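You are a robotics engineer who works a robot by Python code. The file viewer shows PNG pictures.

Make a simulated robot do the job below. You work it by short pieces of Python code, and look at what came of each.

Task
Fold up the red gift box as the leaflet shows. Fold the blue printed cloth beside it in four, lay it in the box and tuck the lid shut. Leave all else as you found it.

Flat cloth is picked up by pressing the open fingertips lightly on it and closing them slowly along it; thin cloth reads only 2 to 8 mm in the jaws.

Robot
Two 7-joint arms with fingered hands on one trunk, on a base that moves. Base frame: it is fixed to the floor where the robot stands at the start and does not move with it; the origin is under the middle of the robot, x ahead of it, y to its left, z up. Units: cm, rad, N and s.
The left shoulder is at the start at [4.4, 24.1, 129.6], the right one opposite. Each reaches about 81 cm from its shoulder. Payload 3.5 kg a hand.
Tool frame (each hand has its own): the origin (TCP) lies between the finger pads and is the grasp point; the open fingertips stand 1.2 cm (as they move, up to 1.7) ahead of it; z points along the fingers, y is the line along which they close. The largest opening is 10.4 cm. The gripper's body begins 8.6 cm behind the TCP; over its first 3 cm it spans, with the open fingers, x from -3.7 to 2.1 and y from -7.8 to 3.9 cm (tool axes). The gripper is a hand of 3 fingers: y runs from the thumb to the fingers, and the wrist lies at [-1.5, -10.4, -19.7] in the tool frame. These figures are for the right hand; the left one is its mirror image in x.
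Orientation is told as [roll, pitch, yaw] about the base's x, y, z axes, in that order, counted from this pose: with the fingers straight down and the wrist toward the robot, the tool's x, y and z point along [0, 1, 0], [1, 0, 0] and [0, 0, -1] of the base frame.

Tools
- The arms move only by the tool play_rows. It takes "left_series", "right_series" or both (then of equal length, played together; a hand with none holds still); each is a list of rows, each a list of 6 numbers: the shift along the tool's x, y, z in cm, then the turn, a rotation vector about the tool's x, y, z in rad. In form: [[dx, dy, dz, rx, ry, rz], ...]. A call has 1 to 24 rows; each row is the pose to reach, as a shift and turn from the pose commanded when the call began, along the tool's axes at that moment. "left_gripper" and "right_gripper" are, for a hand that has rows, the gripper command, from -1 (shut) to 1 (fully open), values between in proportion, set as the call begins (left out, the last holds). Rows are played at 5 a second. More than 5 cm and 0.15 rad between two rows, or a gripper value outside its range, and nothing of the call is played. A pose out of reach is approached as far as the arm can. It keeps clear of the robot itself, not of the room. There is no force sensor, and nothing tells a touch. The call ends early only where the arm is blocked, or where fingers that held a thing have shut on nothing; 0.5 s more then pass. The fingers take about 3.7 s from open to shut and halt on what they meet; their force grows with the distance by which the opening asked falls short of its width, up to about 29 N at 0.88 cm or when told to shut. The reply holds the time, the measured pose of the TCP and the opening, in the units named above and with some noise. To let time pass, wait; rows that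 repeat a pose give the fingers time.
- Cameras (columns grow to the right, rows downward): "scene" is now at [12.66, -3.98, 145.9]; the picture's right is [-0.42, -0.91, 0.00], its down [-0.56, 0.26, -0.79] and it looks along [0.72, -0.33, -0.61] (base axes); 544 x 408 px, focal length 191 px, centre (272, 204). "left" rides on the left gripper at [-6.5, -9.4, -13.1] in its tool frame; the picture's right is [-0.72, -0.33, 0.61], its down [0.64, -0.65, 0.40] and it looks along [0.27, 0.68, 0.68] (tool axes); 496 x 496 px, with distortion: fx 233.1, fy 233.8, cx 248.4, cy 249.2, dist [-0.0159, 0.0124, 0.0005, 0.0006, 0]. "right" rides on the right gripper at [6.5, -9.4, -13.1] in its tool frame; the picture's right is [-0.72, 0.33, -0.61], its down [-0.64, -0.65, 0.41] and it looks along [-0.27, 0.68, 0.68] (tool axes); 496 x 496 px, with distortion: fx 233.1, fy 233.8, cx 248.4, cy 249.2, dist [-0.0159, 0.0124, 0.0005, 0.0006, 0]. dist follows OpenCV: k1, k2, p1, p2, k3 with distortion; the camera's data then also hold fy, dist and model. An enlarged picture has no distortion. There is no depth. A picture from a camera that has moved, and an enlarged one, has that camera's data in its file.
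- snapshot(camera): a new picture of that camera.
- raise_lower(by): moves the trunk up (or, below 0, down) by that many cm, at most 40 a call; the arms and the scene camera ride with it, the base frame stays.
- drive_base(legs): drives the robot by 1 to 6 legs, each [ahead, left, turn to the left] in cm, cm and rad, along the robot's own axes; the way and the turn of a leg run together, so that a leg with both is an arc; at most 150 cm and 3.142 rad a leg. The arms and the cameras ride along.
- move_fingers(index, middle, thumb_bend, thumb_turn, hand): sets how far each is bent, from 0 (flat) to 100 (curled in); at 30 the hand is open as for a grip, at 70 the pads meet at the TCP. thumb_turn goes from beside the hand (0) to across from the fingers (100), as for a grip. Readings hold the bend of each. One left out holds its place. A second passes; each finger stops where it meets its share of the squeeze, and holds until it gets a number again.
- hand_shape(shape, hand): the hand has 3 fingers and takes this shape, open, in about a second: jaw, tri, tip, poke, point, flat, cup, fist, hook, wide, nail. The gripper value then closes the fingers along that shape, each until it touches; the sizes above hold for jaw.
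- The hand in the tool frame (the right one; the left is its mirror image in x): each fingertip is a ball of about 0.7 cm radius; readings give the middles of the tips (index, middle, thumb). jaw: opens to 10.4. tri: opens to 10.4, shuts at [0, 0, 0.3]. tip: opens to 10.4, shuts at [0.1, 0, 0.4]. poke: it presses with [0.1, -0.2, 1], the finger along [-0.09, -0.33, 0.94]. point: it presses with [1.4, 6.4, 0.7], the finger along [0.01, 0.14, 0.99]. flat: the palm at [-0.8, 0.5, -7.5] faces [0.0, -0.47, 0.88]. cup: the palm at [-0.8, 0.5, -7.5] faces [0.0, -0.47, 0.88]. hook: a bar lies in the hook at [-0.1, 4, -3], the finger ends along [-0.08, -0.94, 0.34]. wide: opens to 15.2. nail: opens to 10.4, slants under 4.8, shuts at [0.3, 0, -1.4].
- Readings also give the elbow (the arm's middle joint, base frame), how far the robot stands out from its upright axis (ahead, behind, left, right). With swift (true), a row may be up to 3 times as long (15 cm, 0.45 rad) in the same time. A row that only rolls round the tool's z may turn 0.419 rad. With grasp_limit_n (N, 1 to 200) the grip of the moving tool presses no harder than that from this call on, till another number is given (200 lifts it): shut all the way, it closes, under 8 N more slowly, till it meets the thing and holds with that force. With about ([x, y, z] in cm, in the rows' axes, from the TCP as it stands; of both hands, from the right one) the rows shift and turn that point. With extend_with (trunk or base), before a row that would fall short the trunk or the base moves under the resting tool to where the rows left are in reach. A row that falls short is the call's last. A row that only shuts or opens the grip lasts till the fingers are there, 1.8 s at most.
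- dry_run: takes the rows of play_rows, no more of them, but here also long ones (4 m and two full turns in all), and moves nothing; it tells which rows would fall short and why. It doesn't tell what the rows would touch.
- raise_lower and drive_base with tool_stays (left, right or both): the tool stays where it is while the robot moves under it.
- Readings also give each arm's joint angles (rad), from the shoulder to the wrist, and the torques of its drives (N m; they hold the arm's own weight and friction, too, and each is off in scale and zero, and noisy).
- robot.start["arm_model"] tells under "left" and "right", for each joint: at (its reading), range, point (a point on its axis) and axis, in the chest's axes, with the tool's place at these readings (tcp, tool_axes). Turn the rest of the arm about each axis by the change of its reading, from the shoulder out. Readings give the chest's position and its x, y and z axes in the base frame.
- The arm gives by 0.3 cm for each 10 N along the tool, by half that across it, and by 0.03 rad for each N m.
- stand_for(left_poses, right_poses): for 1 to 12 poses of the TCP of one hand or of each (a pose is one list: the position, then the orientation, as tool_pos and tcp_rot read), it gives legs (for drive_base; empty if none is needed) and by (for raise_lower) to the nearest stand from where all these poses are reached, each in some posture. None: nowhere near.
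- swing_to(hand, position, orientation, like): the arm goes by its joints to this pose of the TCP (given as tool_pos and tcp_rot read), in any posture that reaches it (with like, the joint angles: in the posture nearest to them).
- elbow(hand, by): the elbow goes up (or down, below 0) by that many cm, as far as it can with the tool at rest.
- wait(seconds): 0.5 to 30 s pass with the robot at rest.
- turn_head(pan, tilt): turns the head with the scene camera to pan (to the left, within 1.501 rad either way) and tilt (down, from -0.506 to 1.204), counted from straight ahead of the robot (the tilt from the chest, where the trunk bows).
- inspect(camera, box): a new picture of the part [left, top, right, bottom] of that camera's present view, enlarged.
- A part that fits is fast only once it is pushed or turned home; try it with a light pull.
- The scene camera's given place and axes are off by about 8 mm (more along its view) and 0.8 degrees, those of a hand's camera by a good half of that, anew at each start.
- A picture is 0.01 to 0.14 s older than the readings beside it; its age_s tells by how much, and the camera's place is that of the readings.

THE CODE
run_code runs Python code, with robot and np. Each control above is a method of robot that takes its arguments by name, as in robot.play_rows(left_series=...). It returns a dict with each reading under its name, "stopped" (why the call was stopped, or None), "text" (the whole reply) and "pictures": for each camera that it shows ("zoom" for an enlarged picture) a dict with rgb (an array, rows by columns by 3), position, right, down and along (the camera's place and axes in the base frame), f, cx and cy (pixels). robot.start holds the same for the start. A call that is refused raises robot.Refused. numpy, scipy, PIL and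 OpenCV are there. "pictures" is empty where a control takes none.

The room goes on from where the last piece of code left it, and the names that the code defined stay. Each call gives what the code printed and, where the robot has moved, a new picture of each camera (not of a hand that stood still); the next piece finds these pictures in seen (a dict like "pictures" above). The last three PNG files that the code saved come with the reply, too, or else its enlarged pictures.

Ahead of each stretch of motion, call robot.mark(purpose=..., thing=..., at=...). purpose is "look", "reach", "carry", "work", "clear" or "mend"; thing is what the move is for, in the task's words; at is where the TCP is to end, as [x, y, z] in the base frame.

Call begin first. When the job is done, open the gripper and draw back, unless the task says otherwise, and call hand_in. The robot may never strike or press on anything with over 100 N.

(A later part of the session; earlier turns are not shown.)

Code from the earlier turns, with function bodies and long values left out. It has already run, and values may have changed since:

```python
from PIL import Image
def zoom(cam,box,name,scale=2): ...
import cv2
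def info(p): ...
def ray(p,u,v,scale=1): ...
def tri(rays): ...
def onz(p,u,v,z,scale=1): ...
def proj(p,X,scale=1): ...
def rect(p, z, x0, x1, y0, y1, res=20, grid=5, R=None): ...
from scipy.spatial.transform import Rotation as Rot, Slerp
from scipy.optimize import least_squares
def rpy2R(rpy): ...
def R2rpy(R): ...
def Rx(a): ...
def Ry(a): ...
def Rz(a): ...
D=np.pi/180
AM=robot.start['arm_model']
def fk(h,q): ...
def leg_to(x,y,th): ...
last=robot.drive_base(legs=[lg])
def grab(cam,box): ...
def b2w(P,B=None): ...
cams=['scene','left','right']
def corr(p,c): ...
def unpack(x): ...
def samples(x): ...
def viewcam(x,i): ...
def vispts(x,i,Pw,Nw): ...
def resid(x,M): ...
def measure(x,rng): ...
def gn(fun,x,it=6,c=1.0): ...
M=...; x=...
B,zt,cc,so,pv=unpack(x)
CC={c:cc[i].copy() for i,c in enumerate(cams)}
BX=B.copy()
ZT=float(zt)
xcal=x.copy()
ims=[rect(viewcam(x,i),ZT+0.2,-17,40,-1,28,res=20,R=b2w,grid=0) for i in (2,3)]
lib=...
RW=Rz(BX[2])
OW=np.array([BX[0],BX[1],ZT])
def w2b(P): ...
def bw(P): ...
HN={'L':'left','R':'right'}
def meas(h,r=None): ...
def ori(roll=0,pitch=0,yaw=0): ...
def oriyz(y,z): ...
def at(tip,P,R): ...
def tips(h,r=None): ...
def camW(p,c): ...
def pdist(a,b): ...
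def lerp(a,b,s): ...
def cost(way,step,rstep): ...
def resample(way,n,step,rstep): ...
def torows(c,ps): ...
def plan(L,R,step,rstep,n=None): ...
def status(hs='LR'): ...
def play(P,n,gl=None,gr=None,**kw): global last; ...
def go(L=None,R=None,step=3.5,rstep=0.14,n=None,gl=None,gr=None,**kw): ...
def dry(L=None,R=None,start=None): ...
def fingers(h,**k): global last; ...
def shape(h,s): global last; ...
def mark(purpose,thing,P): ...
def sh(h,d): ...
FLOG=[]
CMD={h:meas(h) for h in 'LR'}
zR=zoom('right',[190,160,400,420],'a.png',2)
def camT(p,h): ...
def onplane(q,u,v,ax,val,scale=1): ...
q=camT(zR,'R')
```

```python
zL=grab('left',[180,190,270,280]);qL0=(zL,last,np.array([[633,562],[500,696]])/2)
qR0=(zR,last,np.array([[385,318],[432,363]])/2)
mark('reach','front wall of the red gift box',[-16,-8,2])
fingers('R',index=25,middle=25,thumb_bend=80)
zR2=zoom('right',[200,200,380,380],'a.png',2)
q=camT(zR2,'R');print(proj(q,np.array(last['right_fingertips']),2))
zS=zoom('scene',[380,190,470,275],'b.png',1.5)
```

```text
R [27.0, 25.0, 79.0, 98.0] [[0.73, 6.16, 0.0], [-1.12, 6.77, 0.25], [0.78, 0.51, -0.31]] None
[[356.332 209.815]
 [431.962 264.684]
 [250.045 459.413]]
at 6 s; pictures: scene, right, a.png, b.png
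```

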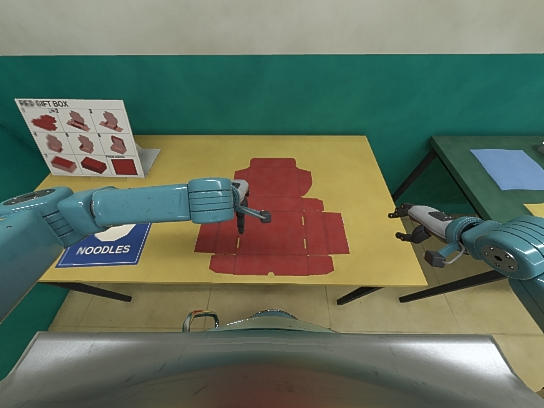

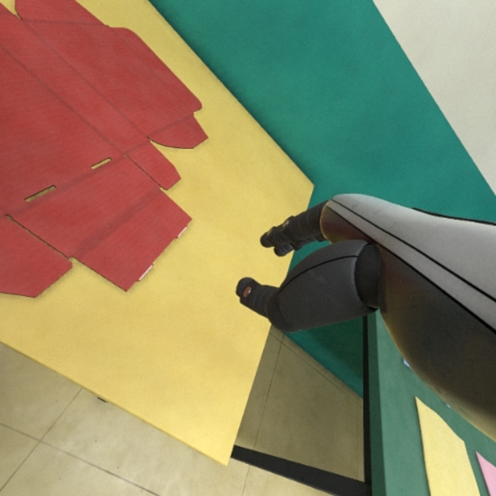

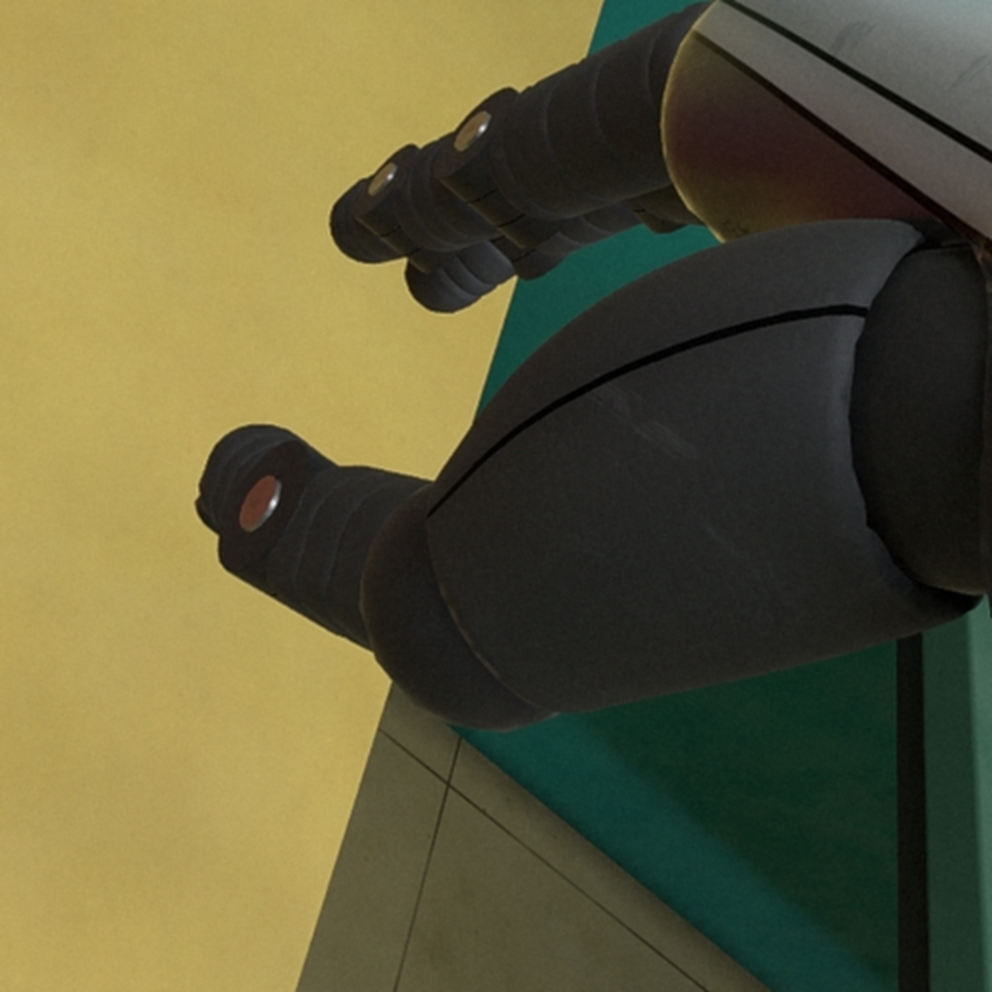

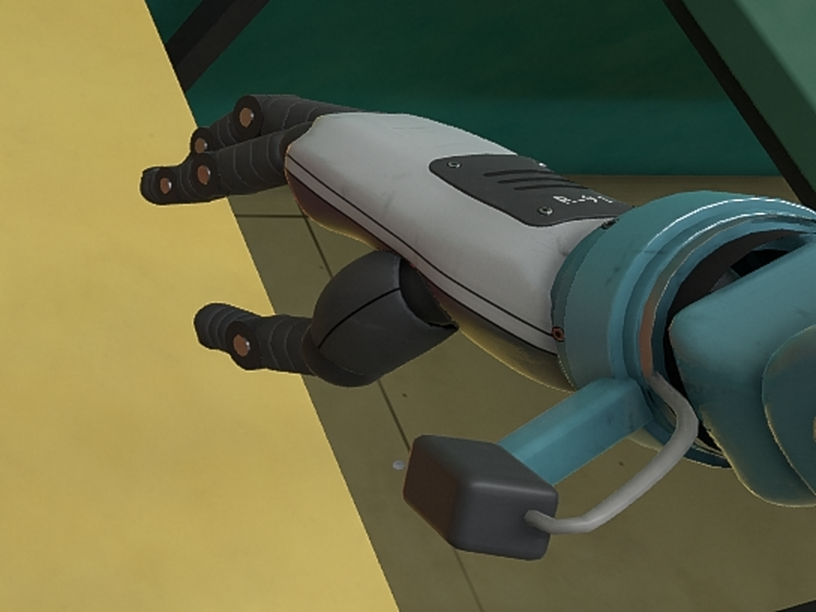

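```python
qR1=(zR2,last,np.array([[373,222],[448,270],[256,478]])/2)
def resid2(x,M):
    r=[resid(x,M)];B,zt,cc,so,pv=unpack(x)
    for (p,rd,uv),n in ((qL0,'left'),(qR0,'right'),(qR1,'right')):
        T=np.array(rd[n+'_fingertips'])[:len(uv)]@rpy2R(rd[n+'_tcp_rot']).T+np.array(rd[n+'_tool_pos'])
        r.append(((proj(corr(p,cc[cams.index(n)]),T)-uv)/(p['f']*0.07/20)).ravel())
    return np.concatenate(r)
x,rr,J=gn(lambda x:resid2(x,M),xcal,5)
B,zt,cc,so,pv=unpack(x);print(x[:4],cc,rr[-14:],so.mean(1))
CC={c:cc[i].copy() for i,c in enumerate(cams)}
cmdb={h:(w2b(CMD[h][0]),RW@CMD[h][1]) for h in 'LR'}
BX=B.copy();ZT=float(zt);RW=Rz(BX[2]);OW=np.array([BX[0],BX[1],ZT]);CMD={h:(bw(v[0]),RW.T@v[1]) for h,v in cmdb.items()}
def camTT(p,c,h):
    q=camW(p,c);P,R=meas(h)
    q['position']=R.T@(q['position']-P)
    for k in ('right','down','along'): q[k]=R.T@q[k]
    return q
a=camTT(zR2,'right','R');b=camTT(zS,'scene','R')
for nm,ua,ub in [('IP',(260,503),(241,345)),('DIP',(382,179),(166,185)),('PIP',(472,131),(204,175)),('ttip',(256,478),(214,322)),('tMCP',(475,612),(345,345))]:
    print(nm,tri([ray(a,*ua,2),ray(b,*ub,1.5)]))
```

```text
[ 68.774 -21.179   0.151  79.899] [[ 0.635 -0.367  0.252  0.007 -0.009  0.   ]
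 [-0.019  0.13  -0.209  0.004 -0.002  0.007]
 [-0.511 -0.152  0.079  0.008 -0.003  0.003]] [-0.41   0.013 -0.549 -0.175 -0.506  1.639 -1.28   0.717 -0.204 -0.803
 -0.19   0.66   3.006 -1.555] [-0.304 -0.43  -0.601 -0.514 -0.379 -0.63  -0.613 -0.463 -0.7   -0.304
 -0.781]
IP (array([ 1.402, -1.035, -1.707]), [0.014049937250194579, 0.014049937250196003])
DIP (array([ 1.409,  5.545, -1.223]), [0.022643580997173972, 0.022643580997172064])
PIP (array([ 1.629,  4.535, -3.616]), [0.003478213748708856, 0.00347821374870951])
ttip (array([0.64 , 0.72 , 0.229]), [0.02201603630969821, 0.02201603630969385])
tMCP (array([-0.257, -2.043, -3.927]), [0.059505900001541115, 0.059505900001537264])
at 6 s; pictures: none, as the robot has not moved
```

```python
TT=np.array([0.75,0.55,-0.2])
for v,pit,yaw in [(-6,-10,0),(-9,-10,0),(-9,-10,15),(-9,-10,30),(-9,0,0)]:
    R=ori(0,pit,yaw);a=at(TT,[-17,v,1.2],R)
    print('--',v,pit,yaw,R[:,2].round(2),(a[0]+R@[-1.5,-10.45,-19.73]).round(1))
    dry(R=[(a[0]+[0,0,6],R),a,at(TT,[-10,v,6],R),at(TT,[-4,v,4],R)])
dry(L=[(np.array([0,6,1.3]),ori(0,0,-60))])
```

```text
-- -6 -10 0 [ 0.17  0.   -0.98] [-31.2  -8.2  18.5]
right hand would fall short: row 1, 2 (row 1: joint 4 at its end (1 is at the shoulder); short by 28.6 cm and 0.157 rad; another posture of the arm reaches the last pose; with extend_with the robot looks for a place from which the rows are in reach)
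right fingertips at the last pose, as now bent (base frame): [[71.3, -26.9, 84.6], [72.2, -28.6, 84.5], [65.7, -27.7, 84.0]]
-- -9 -10 0 [ 0.17  0.   -0.98] [-31.2 -11.2  18.5]
right hand would fall short: row 1, 2 (row 1: joint 4 at its end (1 is at the shoulder); short by 25.9 cm and 0.157 rad; another posture of the arm reaches the last pose; with extend_with the robot looks for a place from which the rows are in reach)
right fingertips at the last pose, as now bent (base frame): [[71.7, -29.9, 84.6], [72.6, -31.6, 84.5], [66.1, -30.7, 84.0]]
-- -9 -10 15 [ 0.17  0.04 -0.98] [-30.2 -14.9  18.5]
right hand would fall short: row 1, 2 (row 1: joint 4 at its end (1 is at the shoulder); short by 25.5 cm and 0.297 rad; another posture of the arm reaches the last pose; with extend_with the robot looks for a place from which the rows are in reach)
right fingertips at the last pose, as now bent (base frame): [[71.3, -28.5, 84.6], [72.6, -29.9, 84.5], [66.1, -30.7, 84.0]]
-- -9 -10 30 [ 0.15  0.09 -0.98] [-28.2 -18.1  18.5]
right hand would fall short: row 1 (row 1: joint 4 at its end (1 is at the shoulder); short by 24.7 cm and 0.506 rad; another posture of the arm reaches the last pose; with extend_with the robot looks for a place from which the rows are in reach)
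right fingertips at the last pose, as now bent (base frame): [[70.6, -27.2, 84.6], [72.2, -28.2, 84.5], [66.1, -30.7, 84.0]]
-- -9 0 0 [ 0.  0. -1.] [-28.  -11.2  20.7]
right hand would fall short: row 1, 2 (row 1: joint 4 at its end (1 is at the shoulder); short by 25.6 cm and 0.017 rad; another posture of the arm reaches the last pose; with extend_with the robot looks for a place from which the rows are in reach)
right fingertips at the last pose, as now bent (base frame): [[71.8, -29.9, 83.6], [72.6, -31.6, 83.4], [66.1, -30.6, 84.0]]
every row is in reach
left fingertips at the last pose, as now bent (base frame): [[71.0, -20.2, 80.9], [72.4, -19.2, 80.8], [64.2, -10.7, 81.0]]
at 6 s; pictures: scene
```

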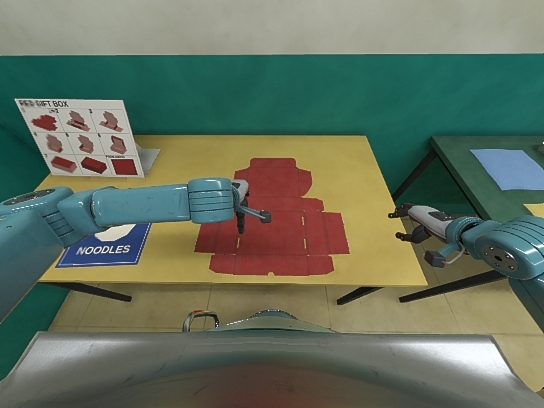

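```python
def chestW(r=None):
    r=r or last
    return bw(r['chest position']),RW.T@np.array(r['chest axes']).T
def ik(h,pose,q0,ch=None,w=0.02):
    n=HN[h];Cp,Cr=ch or chestW();p=Cr.T@(pose[0]-Cp);R=Cr.T@pose[1]
    lo,hi=np.array(AM[n]['range']).T
    def f(q):
        a,b,_=fk(n,q);return np.r_[a-p,20*Rot.from_matrix(b@R.T).as_rotvec(),w*(q-q0)]
    s=least_squares(f,np.clip(q0,lo+1e-3,hi-1e-3),bounds=(lo,hi),max_nfev=60)
    return s.x,np.linalg.norm(s.fun[:6]),np.min(np.minimum(s.x-lo,hi-s.x))
def armW(h,q,ch=None):
    Cp,Cr=ch or chestW();p,R,pts=fk(HN[h],q);return pts@Cr.T+Cp
print(chestW(),armW('R',last['right_joint angles']))
for v,pit,yaw in [(-6,-10,0),(-9,-10,0),(-9,-10,20),(-9,0,0)]:
    R=ori(0,pit,yaw);a=at(TT,[-17,v,1.2],R)
    print('--',v,pit,yaw)
    dry(R=[(np.array([-8,-28,10.]),ori(0,pit/2,yaw/2)),(a[0]+[0,-2,4],R),a,at(TT,[-10,v,6],R),at(TT,[-4,v,4],R)])
```

```text
(array([-40.745,  -0.447,  49.791]), array([[ 0.998, -0.009,  0.066],
       [ 0.009,  1.   ,  0.001],
       [-0.066,  0.   ,  0.998]])) [[-38.586 -17.778  49.658]
 [-38.522 -24.478  49.658]
 [-41.18  -30.981  43.955]
 [-44.655 -46.627  29.908]
 [-35.778 -43.978  31.303]
 [-20.492 -34.947  37.87 ]
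 [-17.189 -34.91   33.469]]
-- -6 -10 0
right hand would fall short: row 2, 3 (row 2: the arm would meet the robot's body; short by 3.2 cm and 0.017 rad; another posture of the arm reaches the last pose; with extend_with the robot looks for a place from which the rows are in reach)
right fingertips at the last pose, as now bent (base frame): [[71.3, -26.9, 84.6], [72.2, -28.6, 84.5], [65.7, -27.7, 84.0]]
-- -9 -10 0
right hand would fall short: row 2 (row 2: the arm would meet the robot's body; short by 0.6 cm and 0.0 rad; another posture of the arm reaches the last pose; with extend_with the robot looks for a place from which the rows are in reach)
right fingertips at the last pose, as now bent (base frame): [[71.7, -29.9, 84.6], [72.6, -31.6, 84.5], [66.1, -30.7, 84.0]]
-- -9 -10 20
every row is in reach
right fingertips at the last pose, as now bent (base frame): [[71.1, -28.0, 84.6], [72.5, -29.3, 84.5], [66.1, -30.7, 84.0]]
-- -9 0 0
every row is in reach
right fingertips at the last pose, as now bent (base frame): [[71.8, -29.9, 83.6], [72.6, -31.6, 83.4], [66.1, -30.6, 84.0]]
at 6 s; pictures: scene
```

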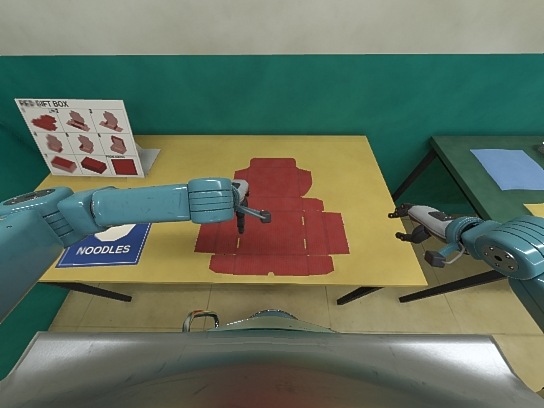

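```python
RL=ori(0,0,-80);RR=ori(0,-10,10)
a=at(TT,[-16.9,-9,2.0],RR)
mark('reach','front wall of the red gift box',a[0])
go(L=[(np.array([0.5,5,8.]),ori(0,0,-70)),(np.array([0.5,5,1.8]),RL)],R=[(np.array([-8,-28,10.]),ori(0,-5,5)),(a[0]+[0,-2,3],RR),a],step=3)
status()
print(last['left_joint torques'],last['right_joint torques'],last['right_fingertips'])
```

```text
L p [0.52 4.91 1.75] rpy [  0.  -0. -80.] err [ 0.02 -0.09 -0.05] [-0.1 -0.1 -0. ] w 10.36 [30.0, 30.0, 30.0, 97.0] 
   tips [[0.96, -0.95, 1.49], [2.63, -0.69, 1.4], [-0.48, 10.66, 1.52]] q [1.15, 0.46, -1.8, 1.35, 1.66, -0.5, -0.71]
R p [-17.29  -9.79   1.73] rpy [ -0. -10.  10.] err [-0.03  0.04  0.02] [ 0. -0.  0.] w 3.78 [27.0, 25.0, 86.0, 87.0] 
   tips [[-11.28, -8.0, 2.71], [-10.49, -9.73, 2.66], [-16.59, -8.78, 2.39]] q [-0.53, 0.21, -0.56, 2.13, -0.58, -0.79, 0.6]
[12.4, 0.54, 5.01, 1.67, 0.32, 0.27, 0.02] [-1.25, -0.71, -0.9, 5.49, -0.23, 0.5, 0.06] [[0.72, 6.31, 0.12], [-1.12, 6.77, 0.25], [0.87, 0.97, -0.5]]
at 9 s; pictures: scene, right, left
```

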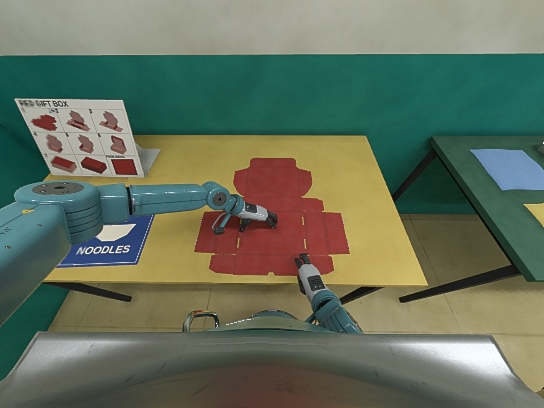

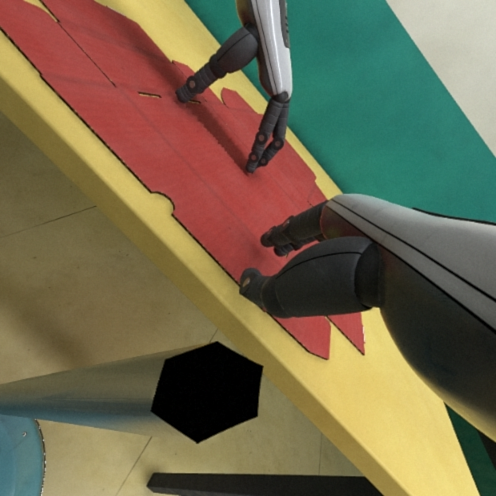

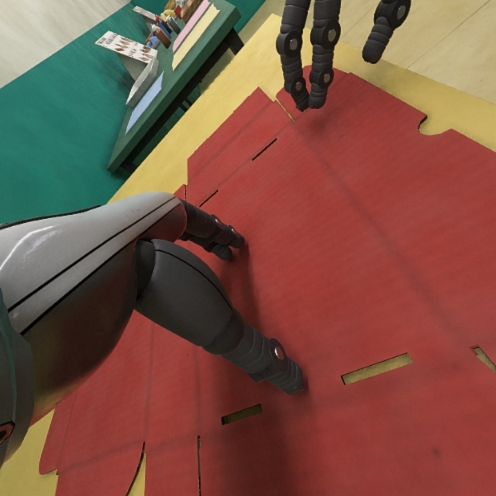

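```python
def mk(z,c,pts,name,scale=2,lines=None):
    q=camW(z,c);im=cv2.resize(z['rgb'],None,fx=scale,fy=scale,interpolation=cv2.INTER_CUBIC)
    if pts is not None:
        for uv in proj(q,np.array(pts),scale): cv2.drawMarker(im,(int(uv[0]),int(uv[1])),(0,255,0),cv2.MARKER_CROSS,8,1)
    for l in (lines or []):
        l=np.array(l,float)
        if np.min((l-q['position'])@q['along'])<1: continue
        cv2.polylines(im,[proj(q,l,scale).round().astype(np.int32)],False,(0,255,255),1,cv2.LINE_AA)
    Image.fromarray(im).save(name);return q
def look(c,P,half,name,scale=1.5,pts=None,lines=None):
    p=robot.snapshot(camera=c)['pictures'][c];q=camW(p,c);uv=proj(q,np.array(P,float))[0]
    d=np.linalg.norm(q['position']-np.array(P));h=half/d*p['f']
    H,W=p['rgb'].shape[:2];hx=min(h*W/H,W/2);hy=min(h,H/2)
    cx=np.clip(uv[0],hx,W-hx);cy=np.clip(uv[1],hy,H-hy)
    z=grab(c,[int(cx-hx),int(cy-hy),int(cx+hx),int(cy+hy)])
    return mk(z,c,pts,name,scale,lines)
ed=[[[-15.5,-12,.2],[-15.5,12,.2]]]
qa=look('left',tips('R')[2]-[0,0,.5],4.5,'a.png',pts=tips('R'),lines=ed)
qb=look('right',tips('R')[2]-[0,0,.5],3,'b.png',pts=tips('R'),lines=ed)
qc=look('right',tips('L')[0],5,'c.png',pts=tips('L'))
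```

```text
at 9 s; pictures: a.png, b.png, c.png
```

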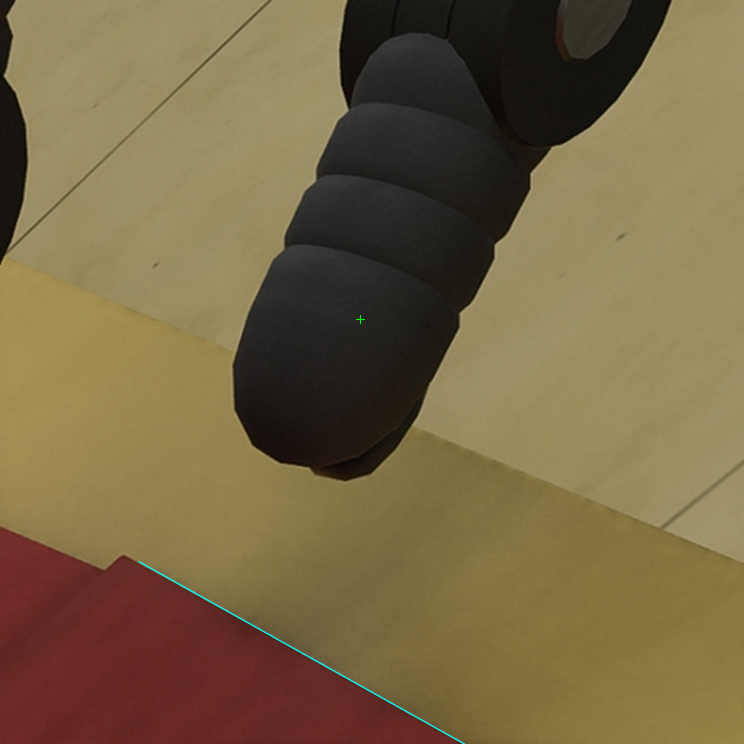

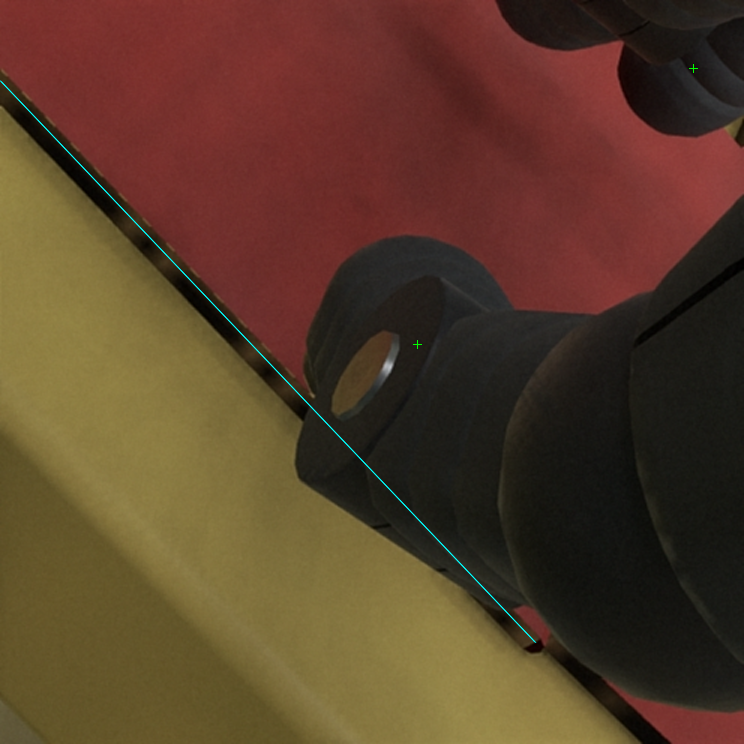

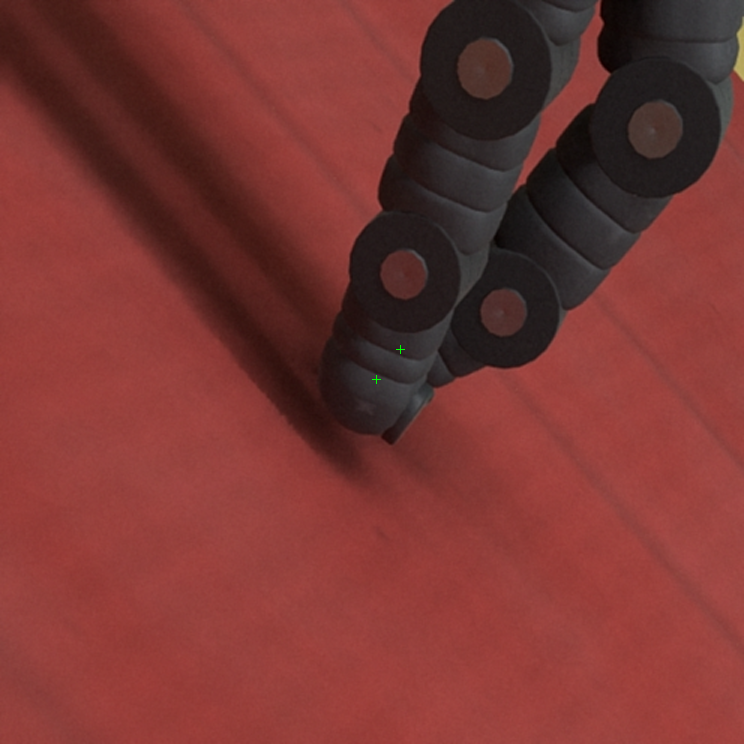

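```python
def jac(h,r,tip=np.zeros(3)):
    n=HN[h];q=np.array(r[n+'_joint angles']);Cp,Cr=chestW(r);p,R,_=fk(n,q);p=p+R@tip;J=[]
    for e in np.eye(7):
        p2,R2,_=fk(n,q+1e-4*e);J.append(Cr@(p2+R2@tip-p)/1e-4/100)
    return np.array(J)
def force(h,r0,r1=None,tip=np.zeros(3)):
    r1=r1 or last;n=HN[h];dt=np.array(r1[n+'_joint torques'])-np.array(r0[n+'_joint torques'])
    w=1/np.array([.35,.35,.3,.3,.06,.06,.04])
    return -np.linalg.lstsq(jac(h,r1,np.array(tip))*w[:,None],dt*w,rcond=None)[0]   # force on the hand
def brief(h,r0=None,k=None):
    p,R=meas(h);T=np.array(last[HN[h]+'_fingertips'])
    tip=T.mean(0) if k is None else T[k]
    print(h,'err',(p-CMD[h][0]).round(2),(Rot.from_matrix(R@CMD[h][1].T).as_rotvec()/D).round(1),'tips',tips(h).round(2).tolist(),last[HN[h]+'_bend'],'' if r0 is None else 'F %s'%force(h,r0,tip=tip).round(1))
r0=last
mark('work','front wall of the red gift box',CMD['R'][0]+[0,0,-1.4])
go(L=[sh('L',[0,0,-0.85])],R=[sh('R',[-0.1,0,-1.25])],n=3)
brief('L',r0);brief('R',r0,2)
```

```text
L err [ 0.12 -0.15  0.45] [-1.  -0.6 -0. ] tips [[1.06, -1.01, 1.24], [2.67, -0.65, 1.23], [-0.38, 10.6, 1.07]] [30.0, 31.0, 30.0, 97.0] F [-1.   1.8 10.2]
R err [ 0.03 -0.02  0.01] [-0.   0.   0.1] tips [[-11.33, -8.04, 1.44], [-10.54, -9.77, 1.4], [-16.63, -8.7, 1.23]] [26.0, 25.0, 82.0, 98.0] F [-0.3 -0.6  0.8]
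at 10 s; pictures: scene, right, left
```

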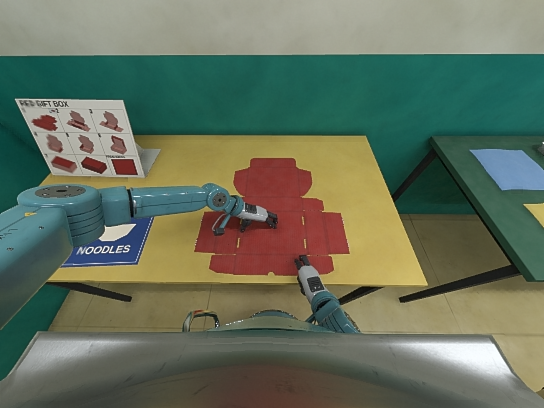

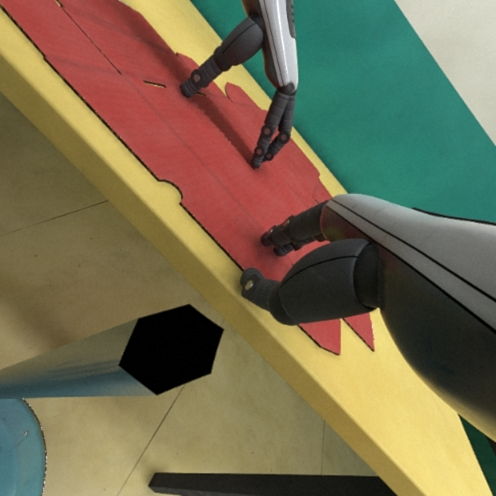

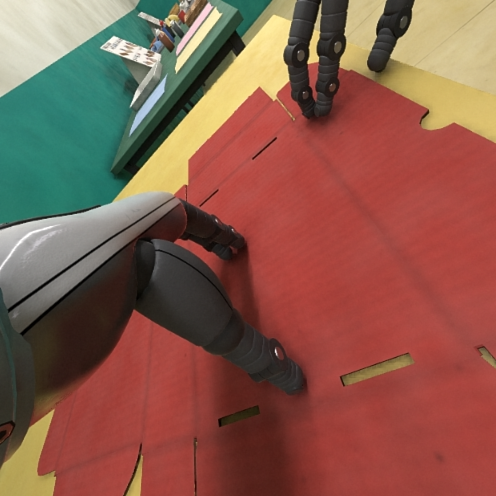

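```python
TT=np.array(last['right_fingertips'][2]);RR=ori(0,-16,10)
r1=last
go(R=[at(TT,[-16.65,-8.7,0.95],RR)],n=2)
brief('R',r0,2);print(last['right_fingertips'])
qa=look('left',tips('R')[2]-[0,0,.5],4.5,'a.png',1.2,pts=tips('R'),lines=ed)
```

```text
R err [0.11 0.11 0.31] [ 0.3 -0.6  0.1] tips [[-11.31, -7.95, 2.1], [-10.52, -9.68, 2.1], [-16.68, -9.35, 0.94]] [26.0, 25.0, 83.0, 90.0] F [2.3 1.  4.5]
[[0.72, 6.31, 0.12], [-1.12, 6.77, 0.25], [0.28, 0.68, -0.35]]
at 11 s; pictures: scene, right, a.png
```

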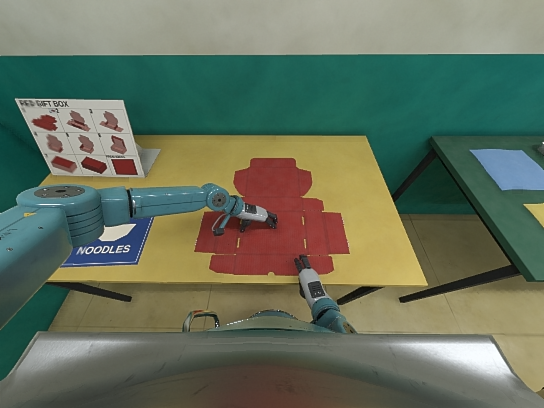

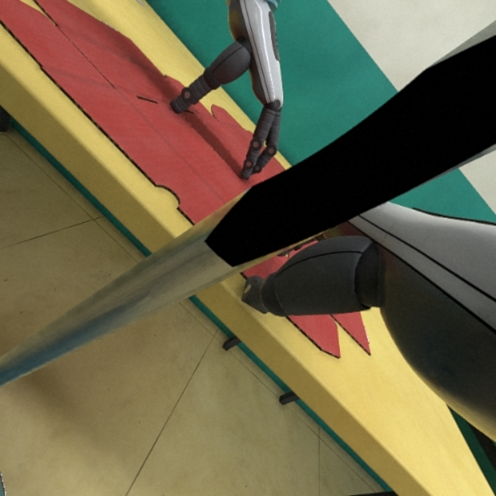

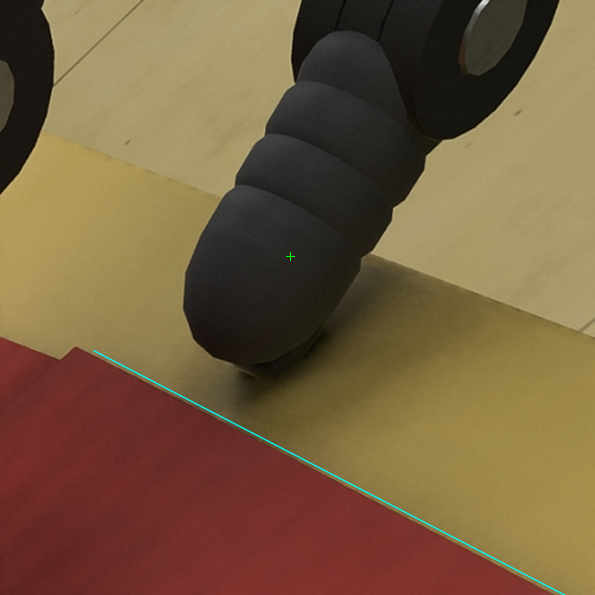

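```python
r1=last
go(R=[sh('R',[1.3,0,0.08])],n=4)
brief('R',r0,2);brief('L',r0);print(last['right_fingertips'])
qa=look('left',tips('R')[2]-[0,0,.5],4.5,'a.png',1.2,pts=tips('R'),lines=ed)
qb=look('right',tips('R')[2]-[0,0,.5],3,'b.png',1.2,pts=tips('R'),lines=ed)
```

```text
R err [0.04 0.12 0.24] [ 0.3 -0.3  0.1] tips [[-9.95, -7.89, 2.12], [-9.28, -9.66, 2.09], [-15.26, -8.98, 1.28]] [26.0, 25.0, 95.0, 83.0] F [0.6 2.  5.7]
L err [ 0.08 -0.07  0.43] [-1.  -0.6 -0. ] tips [[1.02, -0.93, 1.22], [2.79, -0.93, 1.23], [-0.39, 10.91, 1.19]] [30.0, 29.0, 35.0, 98.0] F [-1.2  3.2 10.1]
[[0.74, 6.45, 0.13], [-1.12, 6.77, 0.25], [0.6, 1.01, -0.6]]
at 13 s; pictures: scene, right, left, a.png, b.png
```

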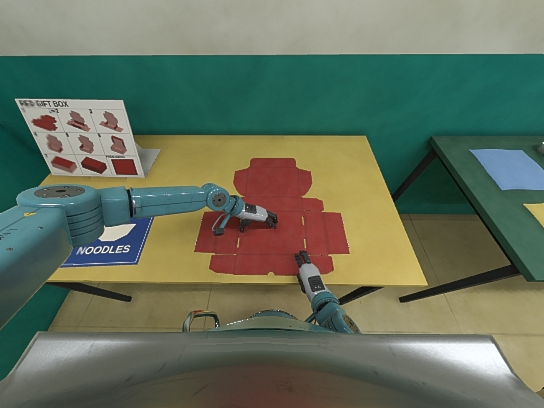

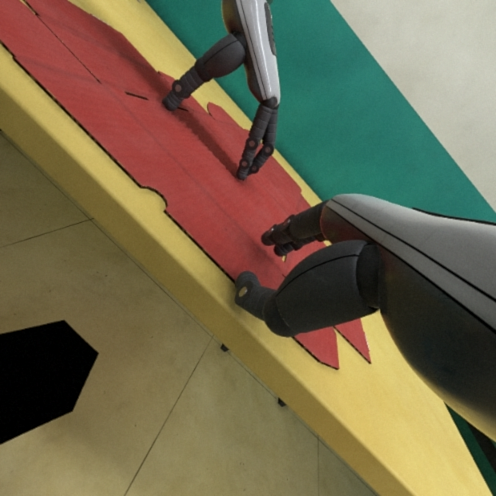

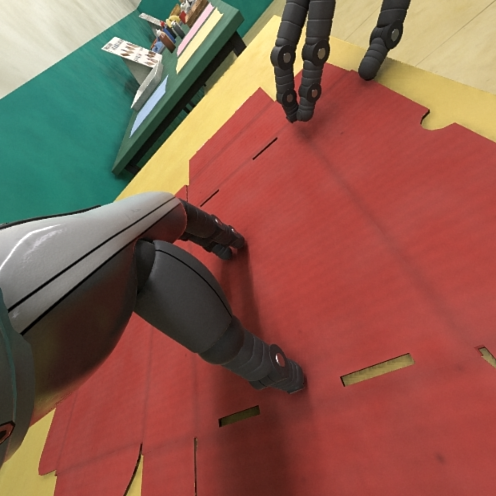

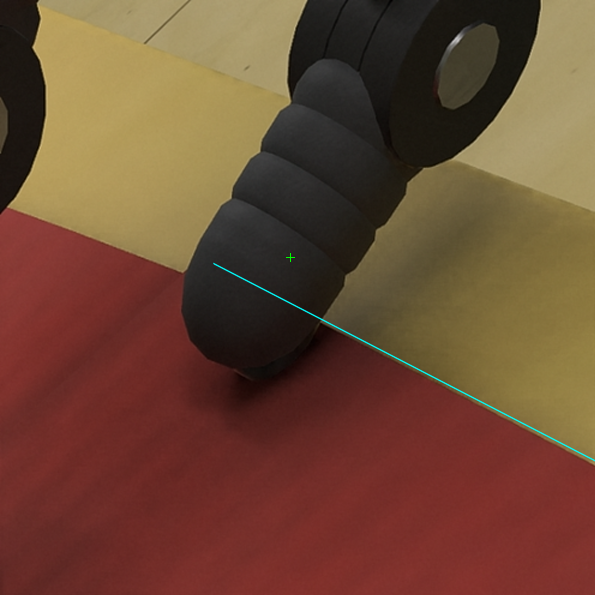

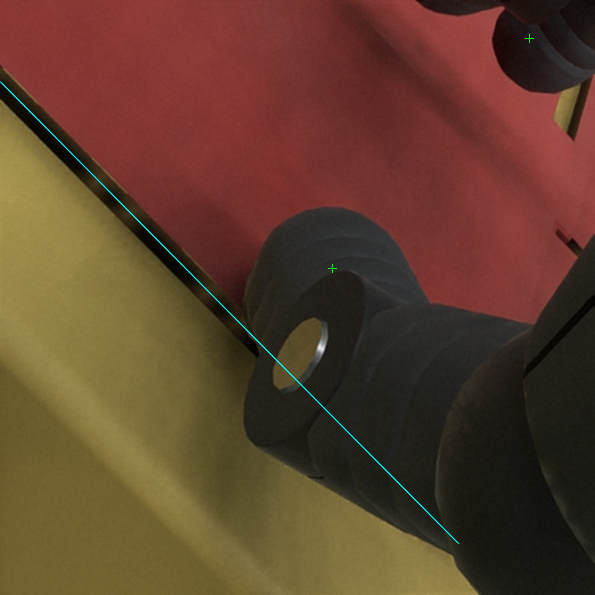

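```python
dz=0.17;ZT+=dz;OW=np.array([BX[0],BX[1],ZT]);CMD={h:(v[0]-[0,0,dz],v[1]) for h,v in CMD.items()}
zs=grab('scene',[170,170,380,300]);q=camW(zs,'scene')
Image.fromarray(rect(q,0,-24,2,-30,30,res=16,grid=2)).save('a.png')
p=robot.snapshot(camera='left')['pictures']['left'];q=camW(p,'left')
Image.fromarray(rect(q,0,-24,-10,-20,10,res=24,grid=2)).save('b.png')
```

```text
at 15 s; pictures: a.png, b.png
```

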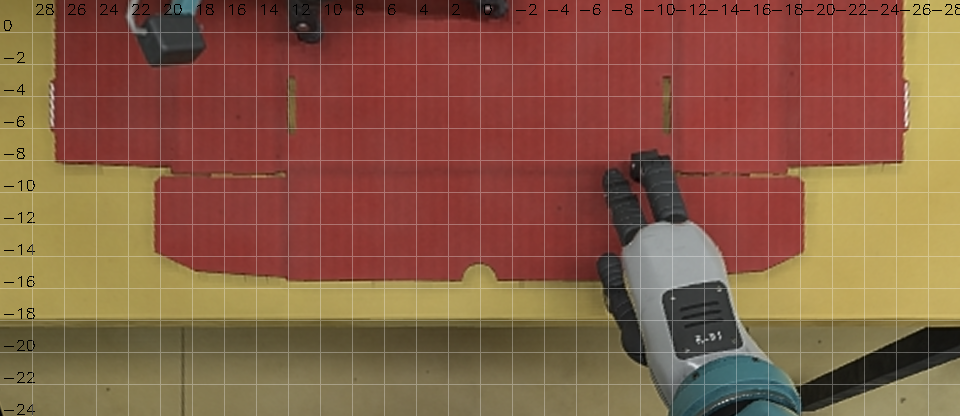

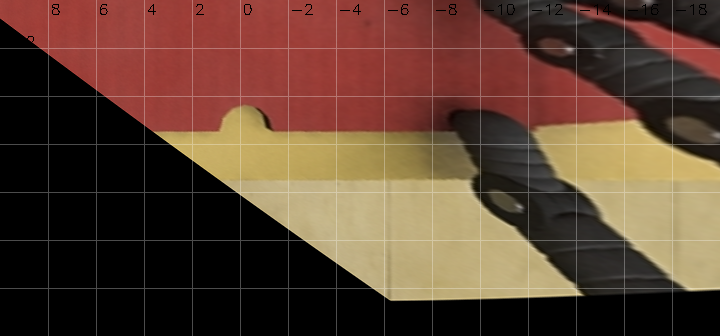

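```python
def setW(u,v,th):
    # move the working frame onto the box
    global BX,RW,OW,CMD,EDGE
    cb={h:(w2b(c[0]),RW@c[1]) for h,c in CMD.items()}
    o=w2b([u,v,0]);BX=np.array([o[0],o[1],BX[2]+th]);RW=Rz(BX[2]);OW=np.array([o[0],o[1],ZT])
    CMD={h:(bw(c[0]),RW.T@c[1]) for h,c in cb.items()}
def drive(legs,stays=None):
    global last
    c0=chestW();kw={} if stays is None else dict(tool_stays=stays)
    last=robot.drive_base(legs=legs,**kw);c1=chestW()
    Rm=c1[1]@c0[1].T;yaw=np.arctan2(Rm[1,0],Rm[0,0]);Rm=Rz(yaw)
    for h in 'LR':
        if stays not in (HN[h],'both'):
            d=c1[0].copy();d[2]=c0[0][2]
            CMD[h]=(Rm@(CMD[h][0]-c0[0])+d,Rm@CMD[h][1])
    print('moved',(c1[0]-c0[0]).round(2),round(yaw/D,2),last['stopped'])
EDGEB=w2b([-17.75,0,0]);EDGEN=RW[:,0].copy()
TT=np.array([0.7,0.75,-0.3]);RR=ori(0,-18,25)
mark('work','red gift box blank, over the table edge',[-10,5,1])
go(L=[sh('L',[0,0,0.18])],R=[sh('R',[-0.3,0,1.0]),at(TT,[-17.2,-8.5,2.2],RR)],n=3)
fingers('R',index=0,middle=0)
drive([[-10.7,0,0]])
status()
```

```text
R [11.0, 1.0, 88.0, 84.0] [[0.97, 8.37, -1.08], [-1.08, 10.44, -2.04], [0.3, 0.55, -0.18]] None
moved [-10.76  -0.07   0.  ] 0.01 None
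L p [-10.21   4.73   1.33] rpy [  0.  -1. -80.] err [ 0.05 -0.21  0.37] [-0.9 -0.4 -0.2] w 9.68 [30.0, 31.0, 35.0, 97.0] 
   tips [[-9.78, -1.13, 1.15], [-8.24, -0.83, 1.01], [-11.18, 10.54, 1.09]] q [1.13, 0.46, -1.78, 1.34, 1.68, -0.49, -0.75]
R p [-28.21  -9.58   1.69] rpy [  0. -18.  25.] err [ 0.02 -0.11  0.01] [0.  0.2 0.2] w 7.82 [0.0, 0.0, 87.0, 85.0] 
   tips [[-21.17, -4.96, 6.88], [-19.16, -6.52, 6.81], [-27.89, -9.21, 2.04]] q [-0.47, 0.46, -0.63, 2.11, -0.53, -0.55, 0.67]
at 20 s; pictures: scene, right, left
```

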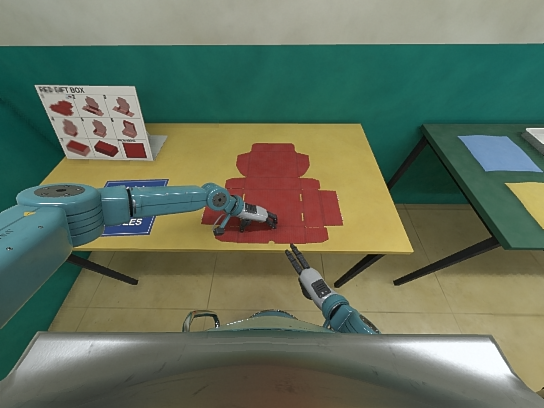

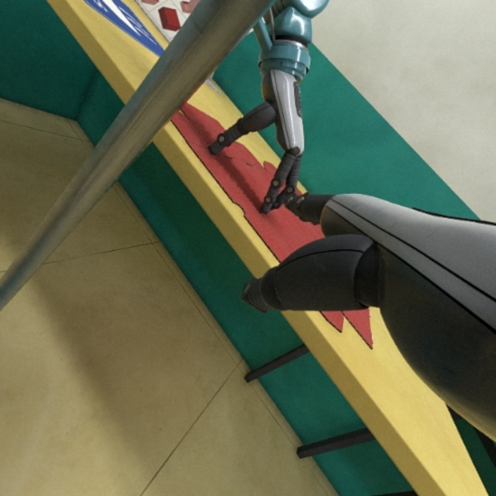

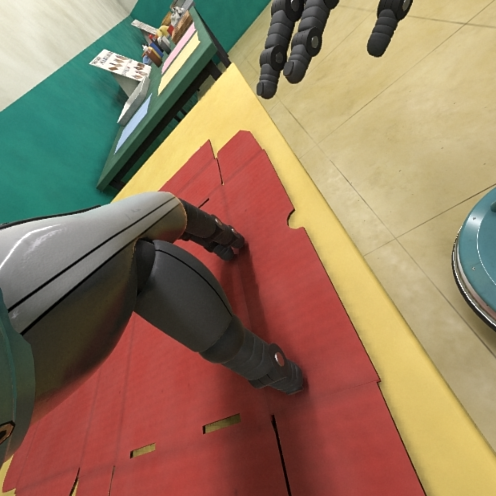

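```python
def outline():
    h=[(-14.4,0),(-14.7,.8),(-15.5,1.1),(-15.5,12.1),(-15.3,12.1),(-14.9,17.8),(-13.7,20.3),(-9,20.3),(-8.85,19.3),(-8.4,19.3),(-8.1,26.5),(8.1,26.5),(8.4,19.3),(8.85,19.3),(9,20.3),(13.7,20.3),(14.9,17.8),(15.3,12.1),(15.5,11.2),(16.3,13.2),(18.5,15.1),(22.8,17.1),(29.6,17.1),(31.9,11.2),(32.55,11.2),(32.55,10.75),(37,10.75),(38.6,9),(38.6,0)]
    h=np.array(h);return np.c_[np.vstack([h,h[::-1]*[1,-1]]),np.full(2*len(h),.27)]
zs=grab('scene',[190,135,360,260]);mk(zs,'scene',None,'a.png',1.6,[outline()])
p=robot.snapshot(camera='left')['pictures']['left'];q=camW(p,'left')
Image.fromarray(rect(q,0.27,-20,0,-10,22,res=24,grid=2)).save('b.png')
print(force('L',r0,tip=[0,0,0.3]))
```

```text
[-1.453  0.852  6.573]
at 22 s; pictures: a.png, b.png
```

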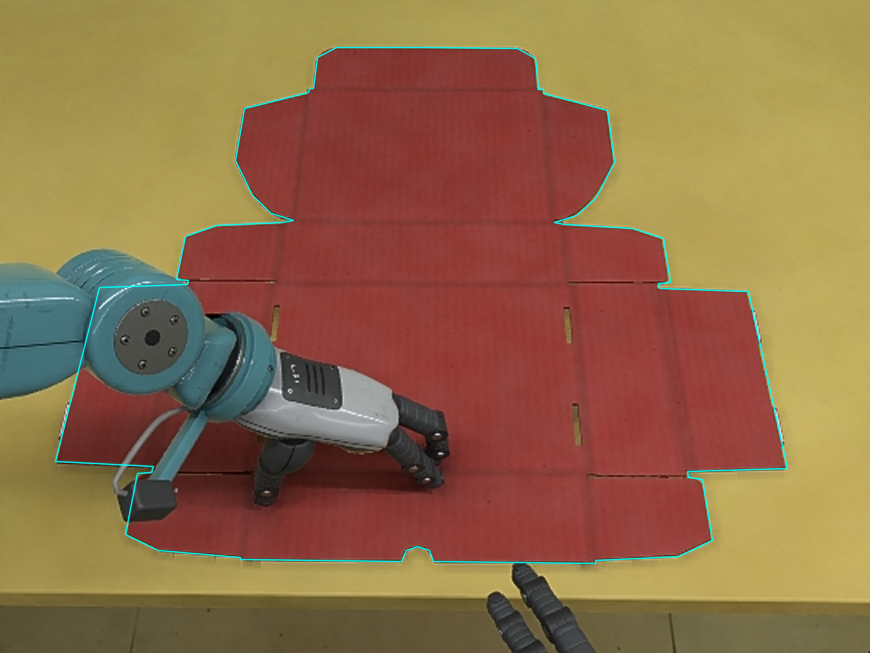

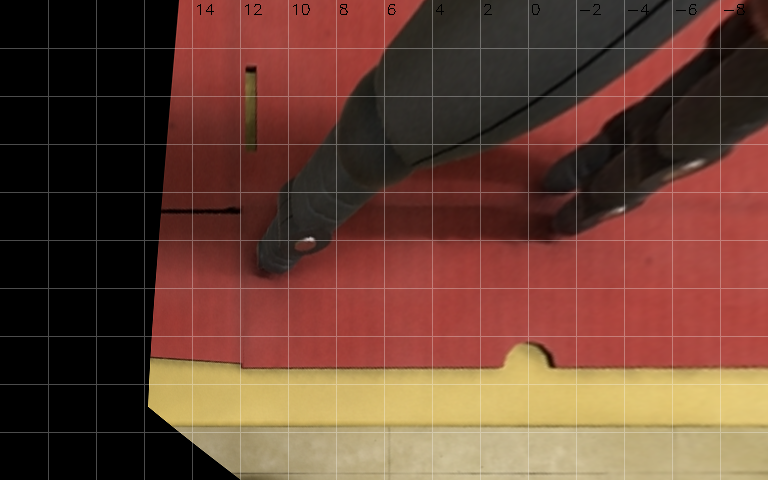

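```python
mark('mend','red gift box blank, over the table edge',[-5,5,1])
zc=CMD['L'][0][2]
go(L=[sh('L',[0.5,0,1.2]),(np.array([-2.5,5,zc+1.2]),RL)],step=3)
r0L=last
go(L=[(np.array([-2.5,5,zc-0.1]),RL)],n=2);brief('L',r0L)
go(L=[sh('L',[-3,0,0])],n=4);brief('L',r0L)
zs=grab('scene',[190,135,360,260]);mk(zs,'scene',None,'a.png',1.6,[outline()]);
```

```text
L err [ 0.09 -0.23  0.4 ] [-0.9 -0.4 -0.2] tips [[-1.99, -1.09, 1.08], [-0.26, -0.9, 1.02], [-3.38, 10.57, 1.02]] [30.0, 30.0, 35.0, 97.0] F [-0.   0.9  1.8]
L err [ 0.1  -0.27  0.4 ] [-1.  -0.5 -0. ] tips [[-4.96, -1.13, 1.1], [-3.3, -0.86, 0.92], [-6.38, 10.53, 1.0]] [30.0, 30.0, 35.0, 97.0] F [ 1.  -0.8  0.9]
at 26 s; pictures: scene, left, a.png
```

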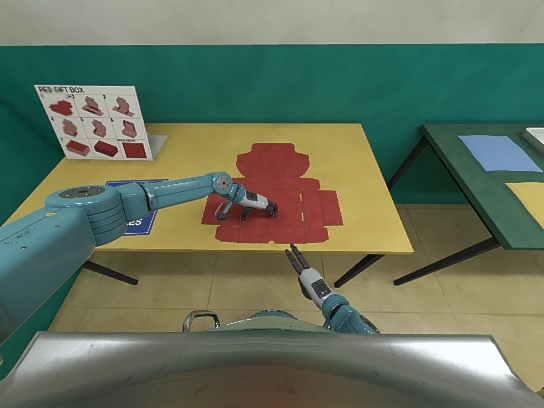

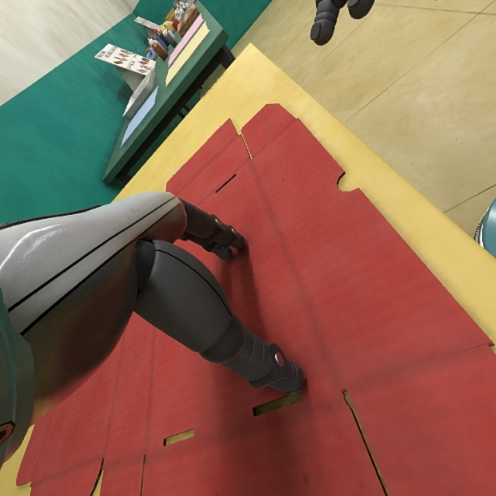

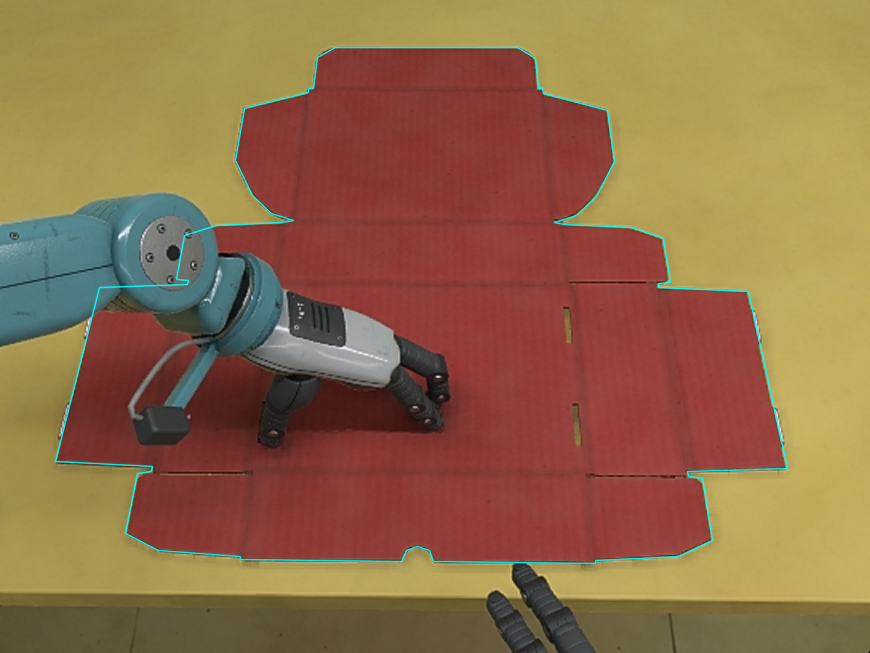

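```python
print(last['right_fingertips'])
TF=np.array(last['right_fingertips'])[:2].mean(0);RR=ori(0,17,10)
a=at(TF,[-5.5,-2,1.9],RR)
mark('mend','red gift box blank, over the table edge',a[0])
go(L=[sh('L',[0,0,1.5]),(np.array([-8,12,6.]),RL)],R=[at(TF,[-14,-3,6],ori(0,0,18)),a],step=3)
brief('R');r0R=last
```

```text
[[1.19, 9.52, -2.38], [-1.07, 10.6, -1.96], [0.27, 0.86, -0.38]]
R err [ 0.01 -0.11 -0.08] [-0.1  0.4  0.1] tips [[-6.0, -1.0, 2.21], [-4.85, -3.12, 1.39], [-15.0, -3.48, 2.74]] [0.0, 0.0, 88.0, 85.0]
at 28 s; pictures: scene, right, left
```

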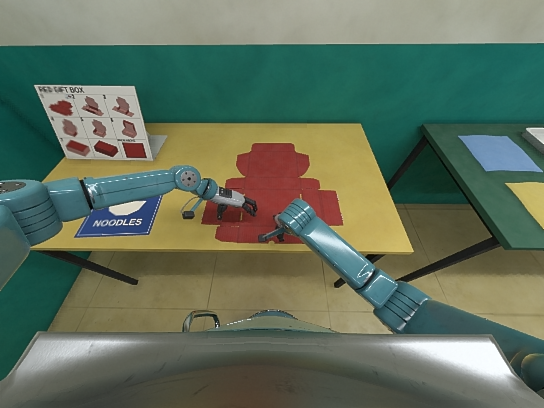

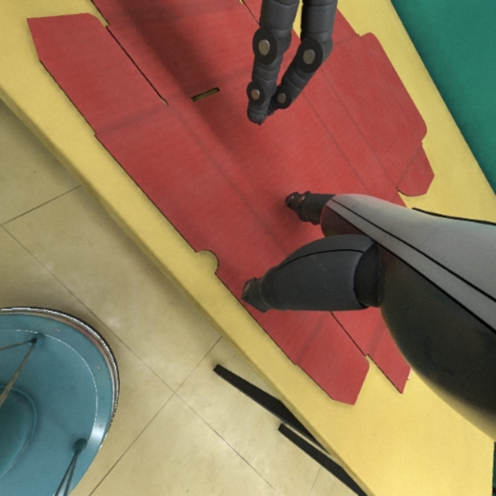

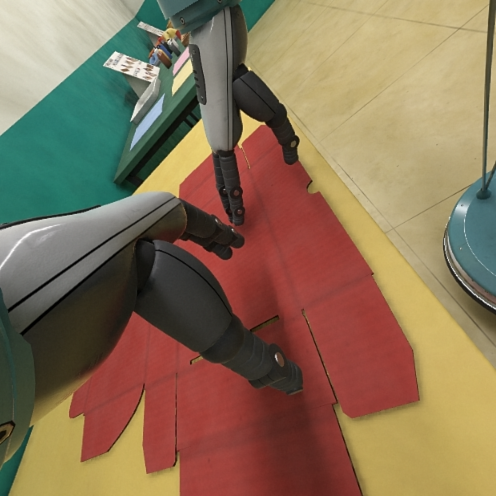

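```python
mark('work','red gift box blank, over the table edge',CMD['R'][0]+[-3,0,-1])
go(R=[sh('R',[0,0,-1.1])],n=2);brief('R',r0R,1)
go(R=[sh('R',[-3,0,0])],n=4);brief('R',r0R,1)
zs=grab('scene',[190,135,360,260]);mk(zs,'scene',None,'a.png',1.6,[outline()]);
```

```text
R err [ 0.13 -0.08  0.16] [ 0.1 -0.5  0.1] tips [[-5.98, -1.01, 1.43], [-4.58, -3.05, 0.61], [-14.76, -3.51, 1.92]] [0.0, 0.0, 84.0, 85.0] F [-2.8 -0.3  4.9]
R err [ 0.3  -0.02  0.21] [ 0.2 -0.7  0.2] tips [[-8.72, -0.96, 1.35], [-7.52, -3.01, 0.7], [-17.59, -3.46, 1.97]] [0.0, 0.0, 84.0, 85.0] F [1.  0.4 7.2]
at 31 s; pictures: scene, right, a.png
```

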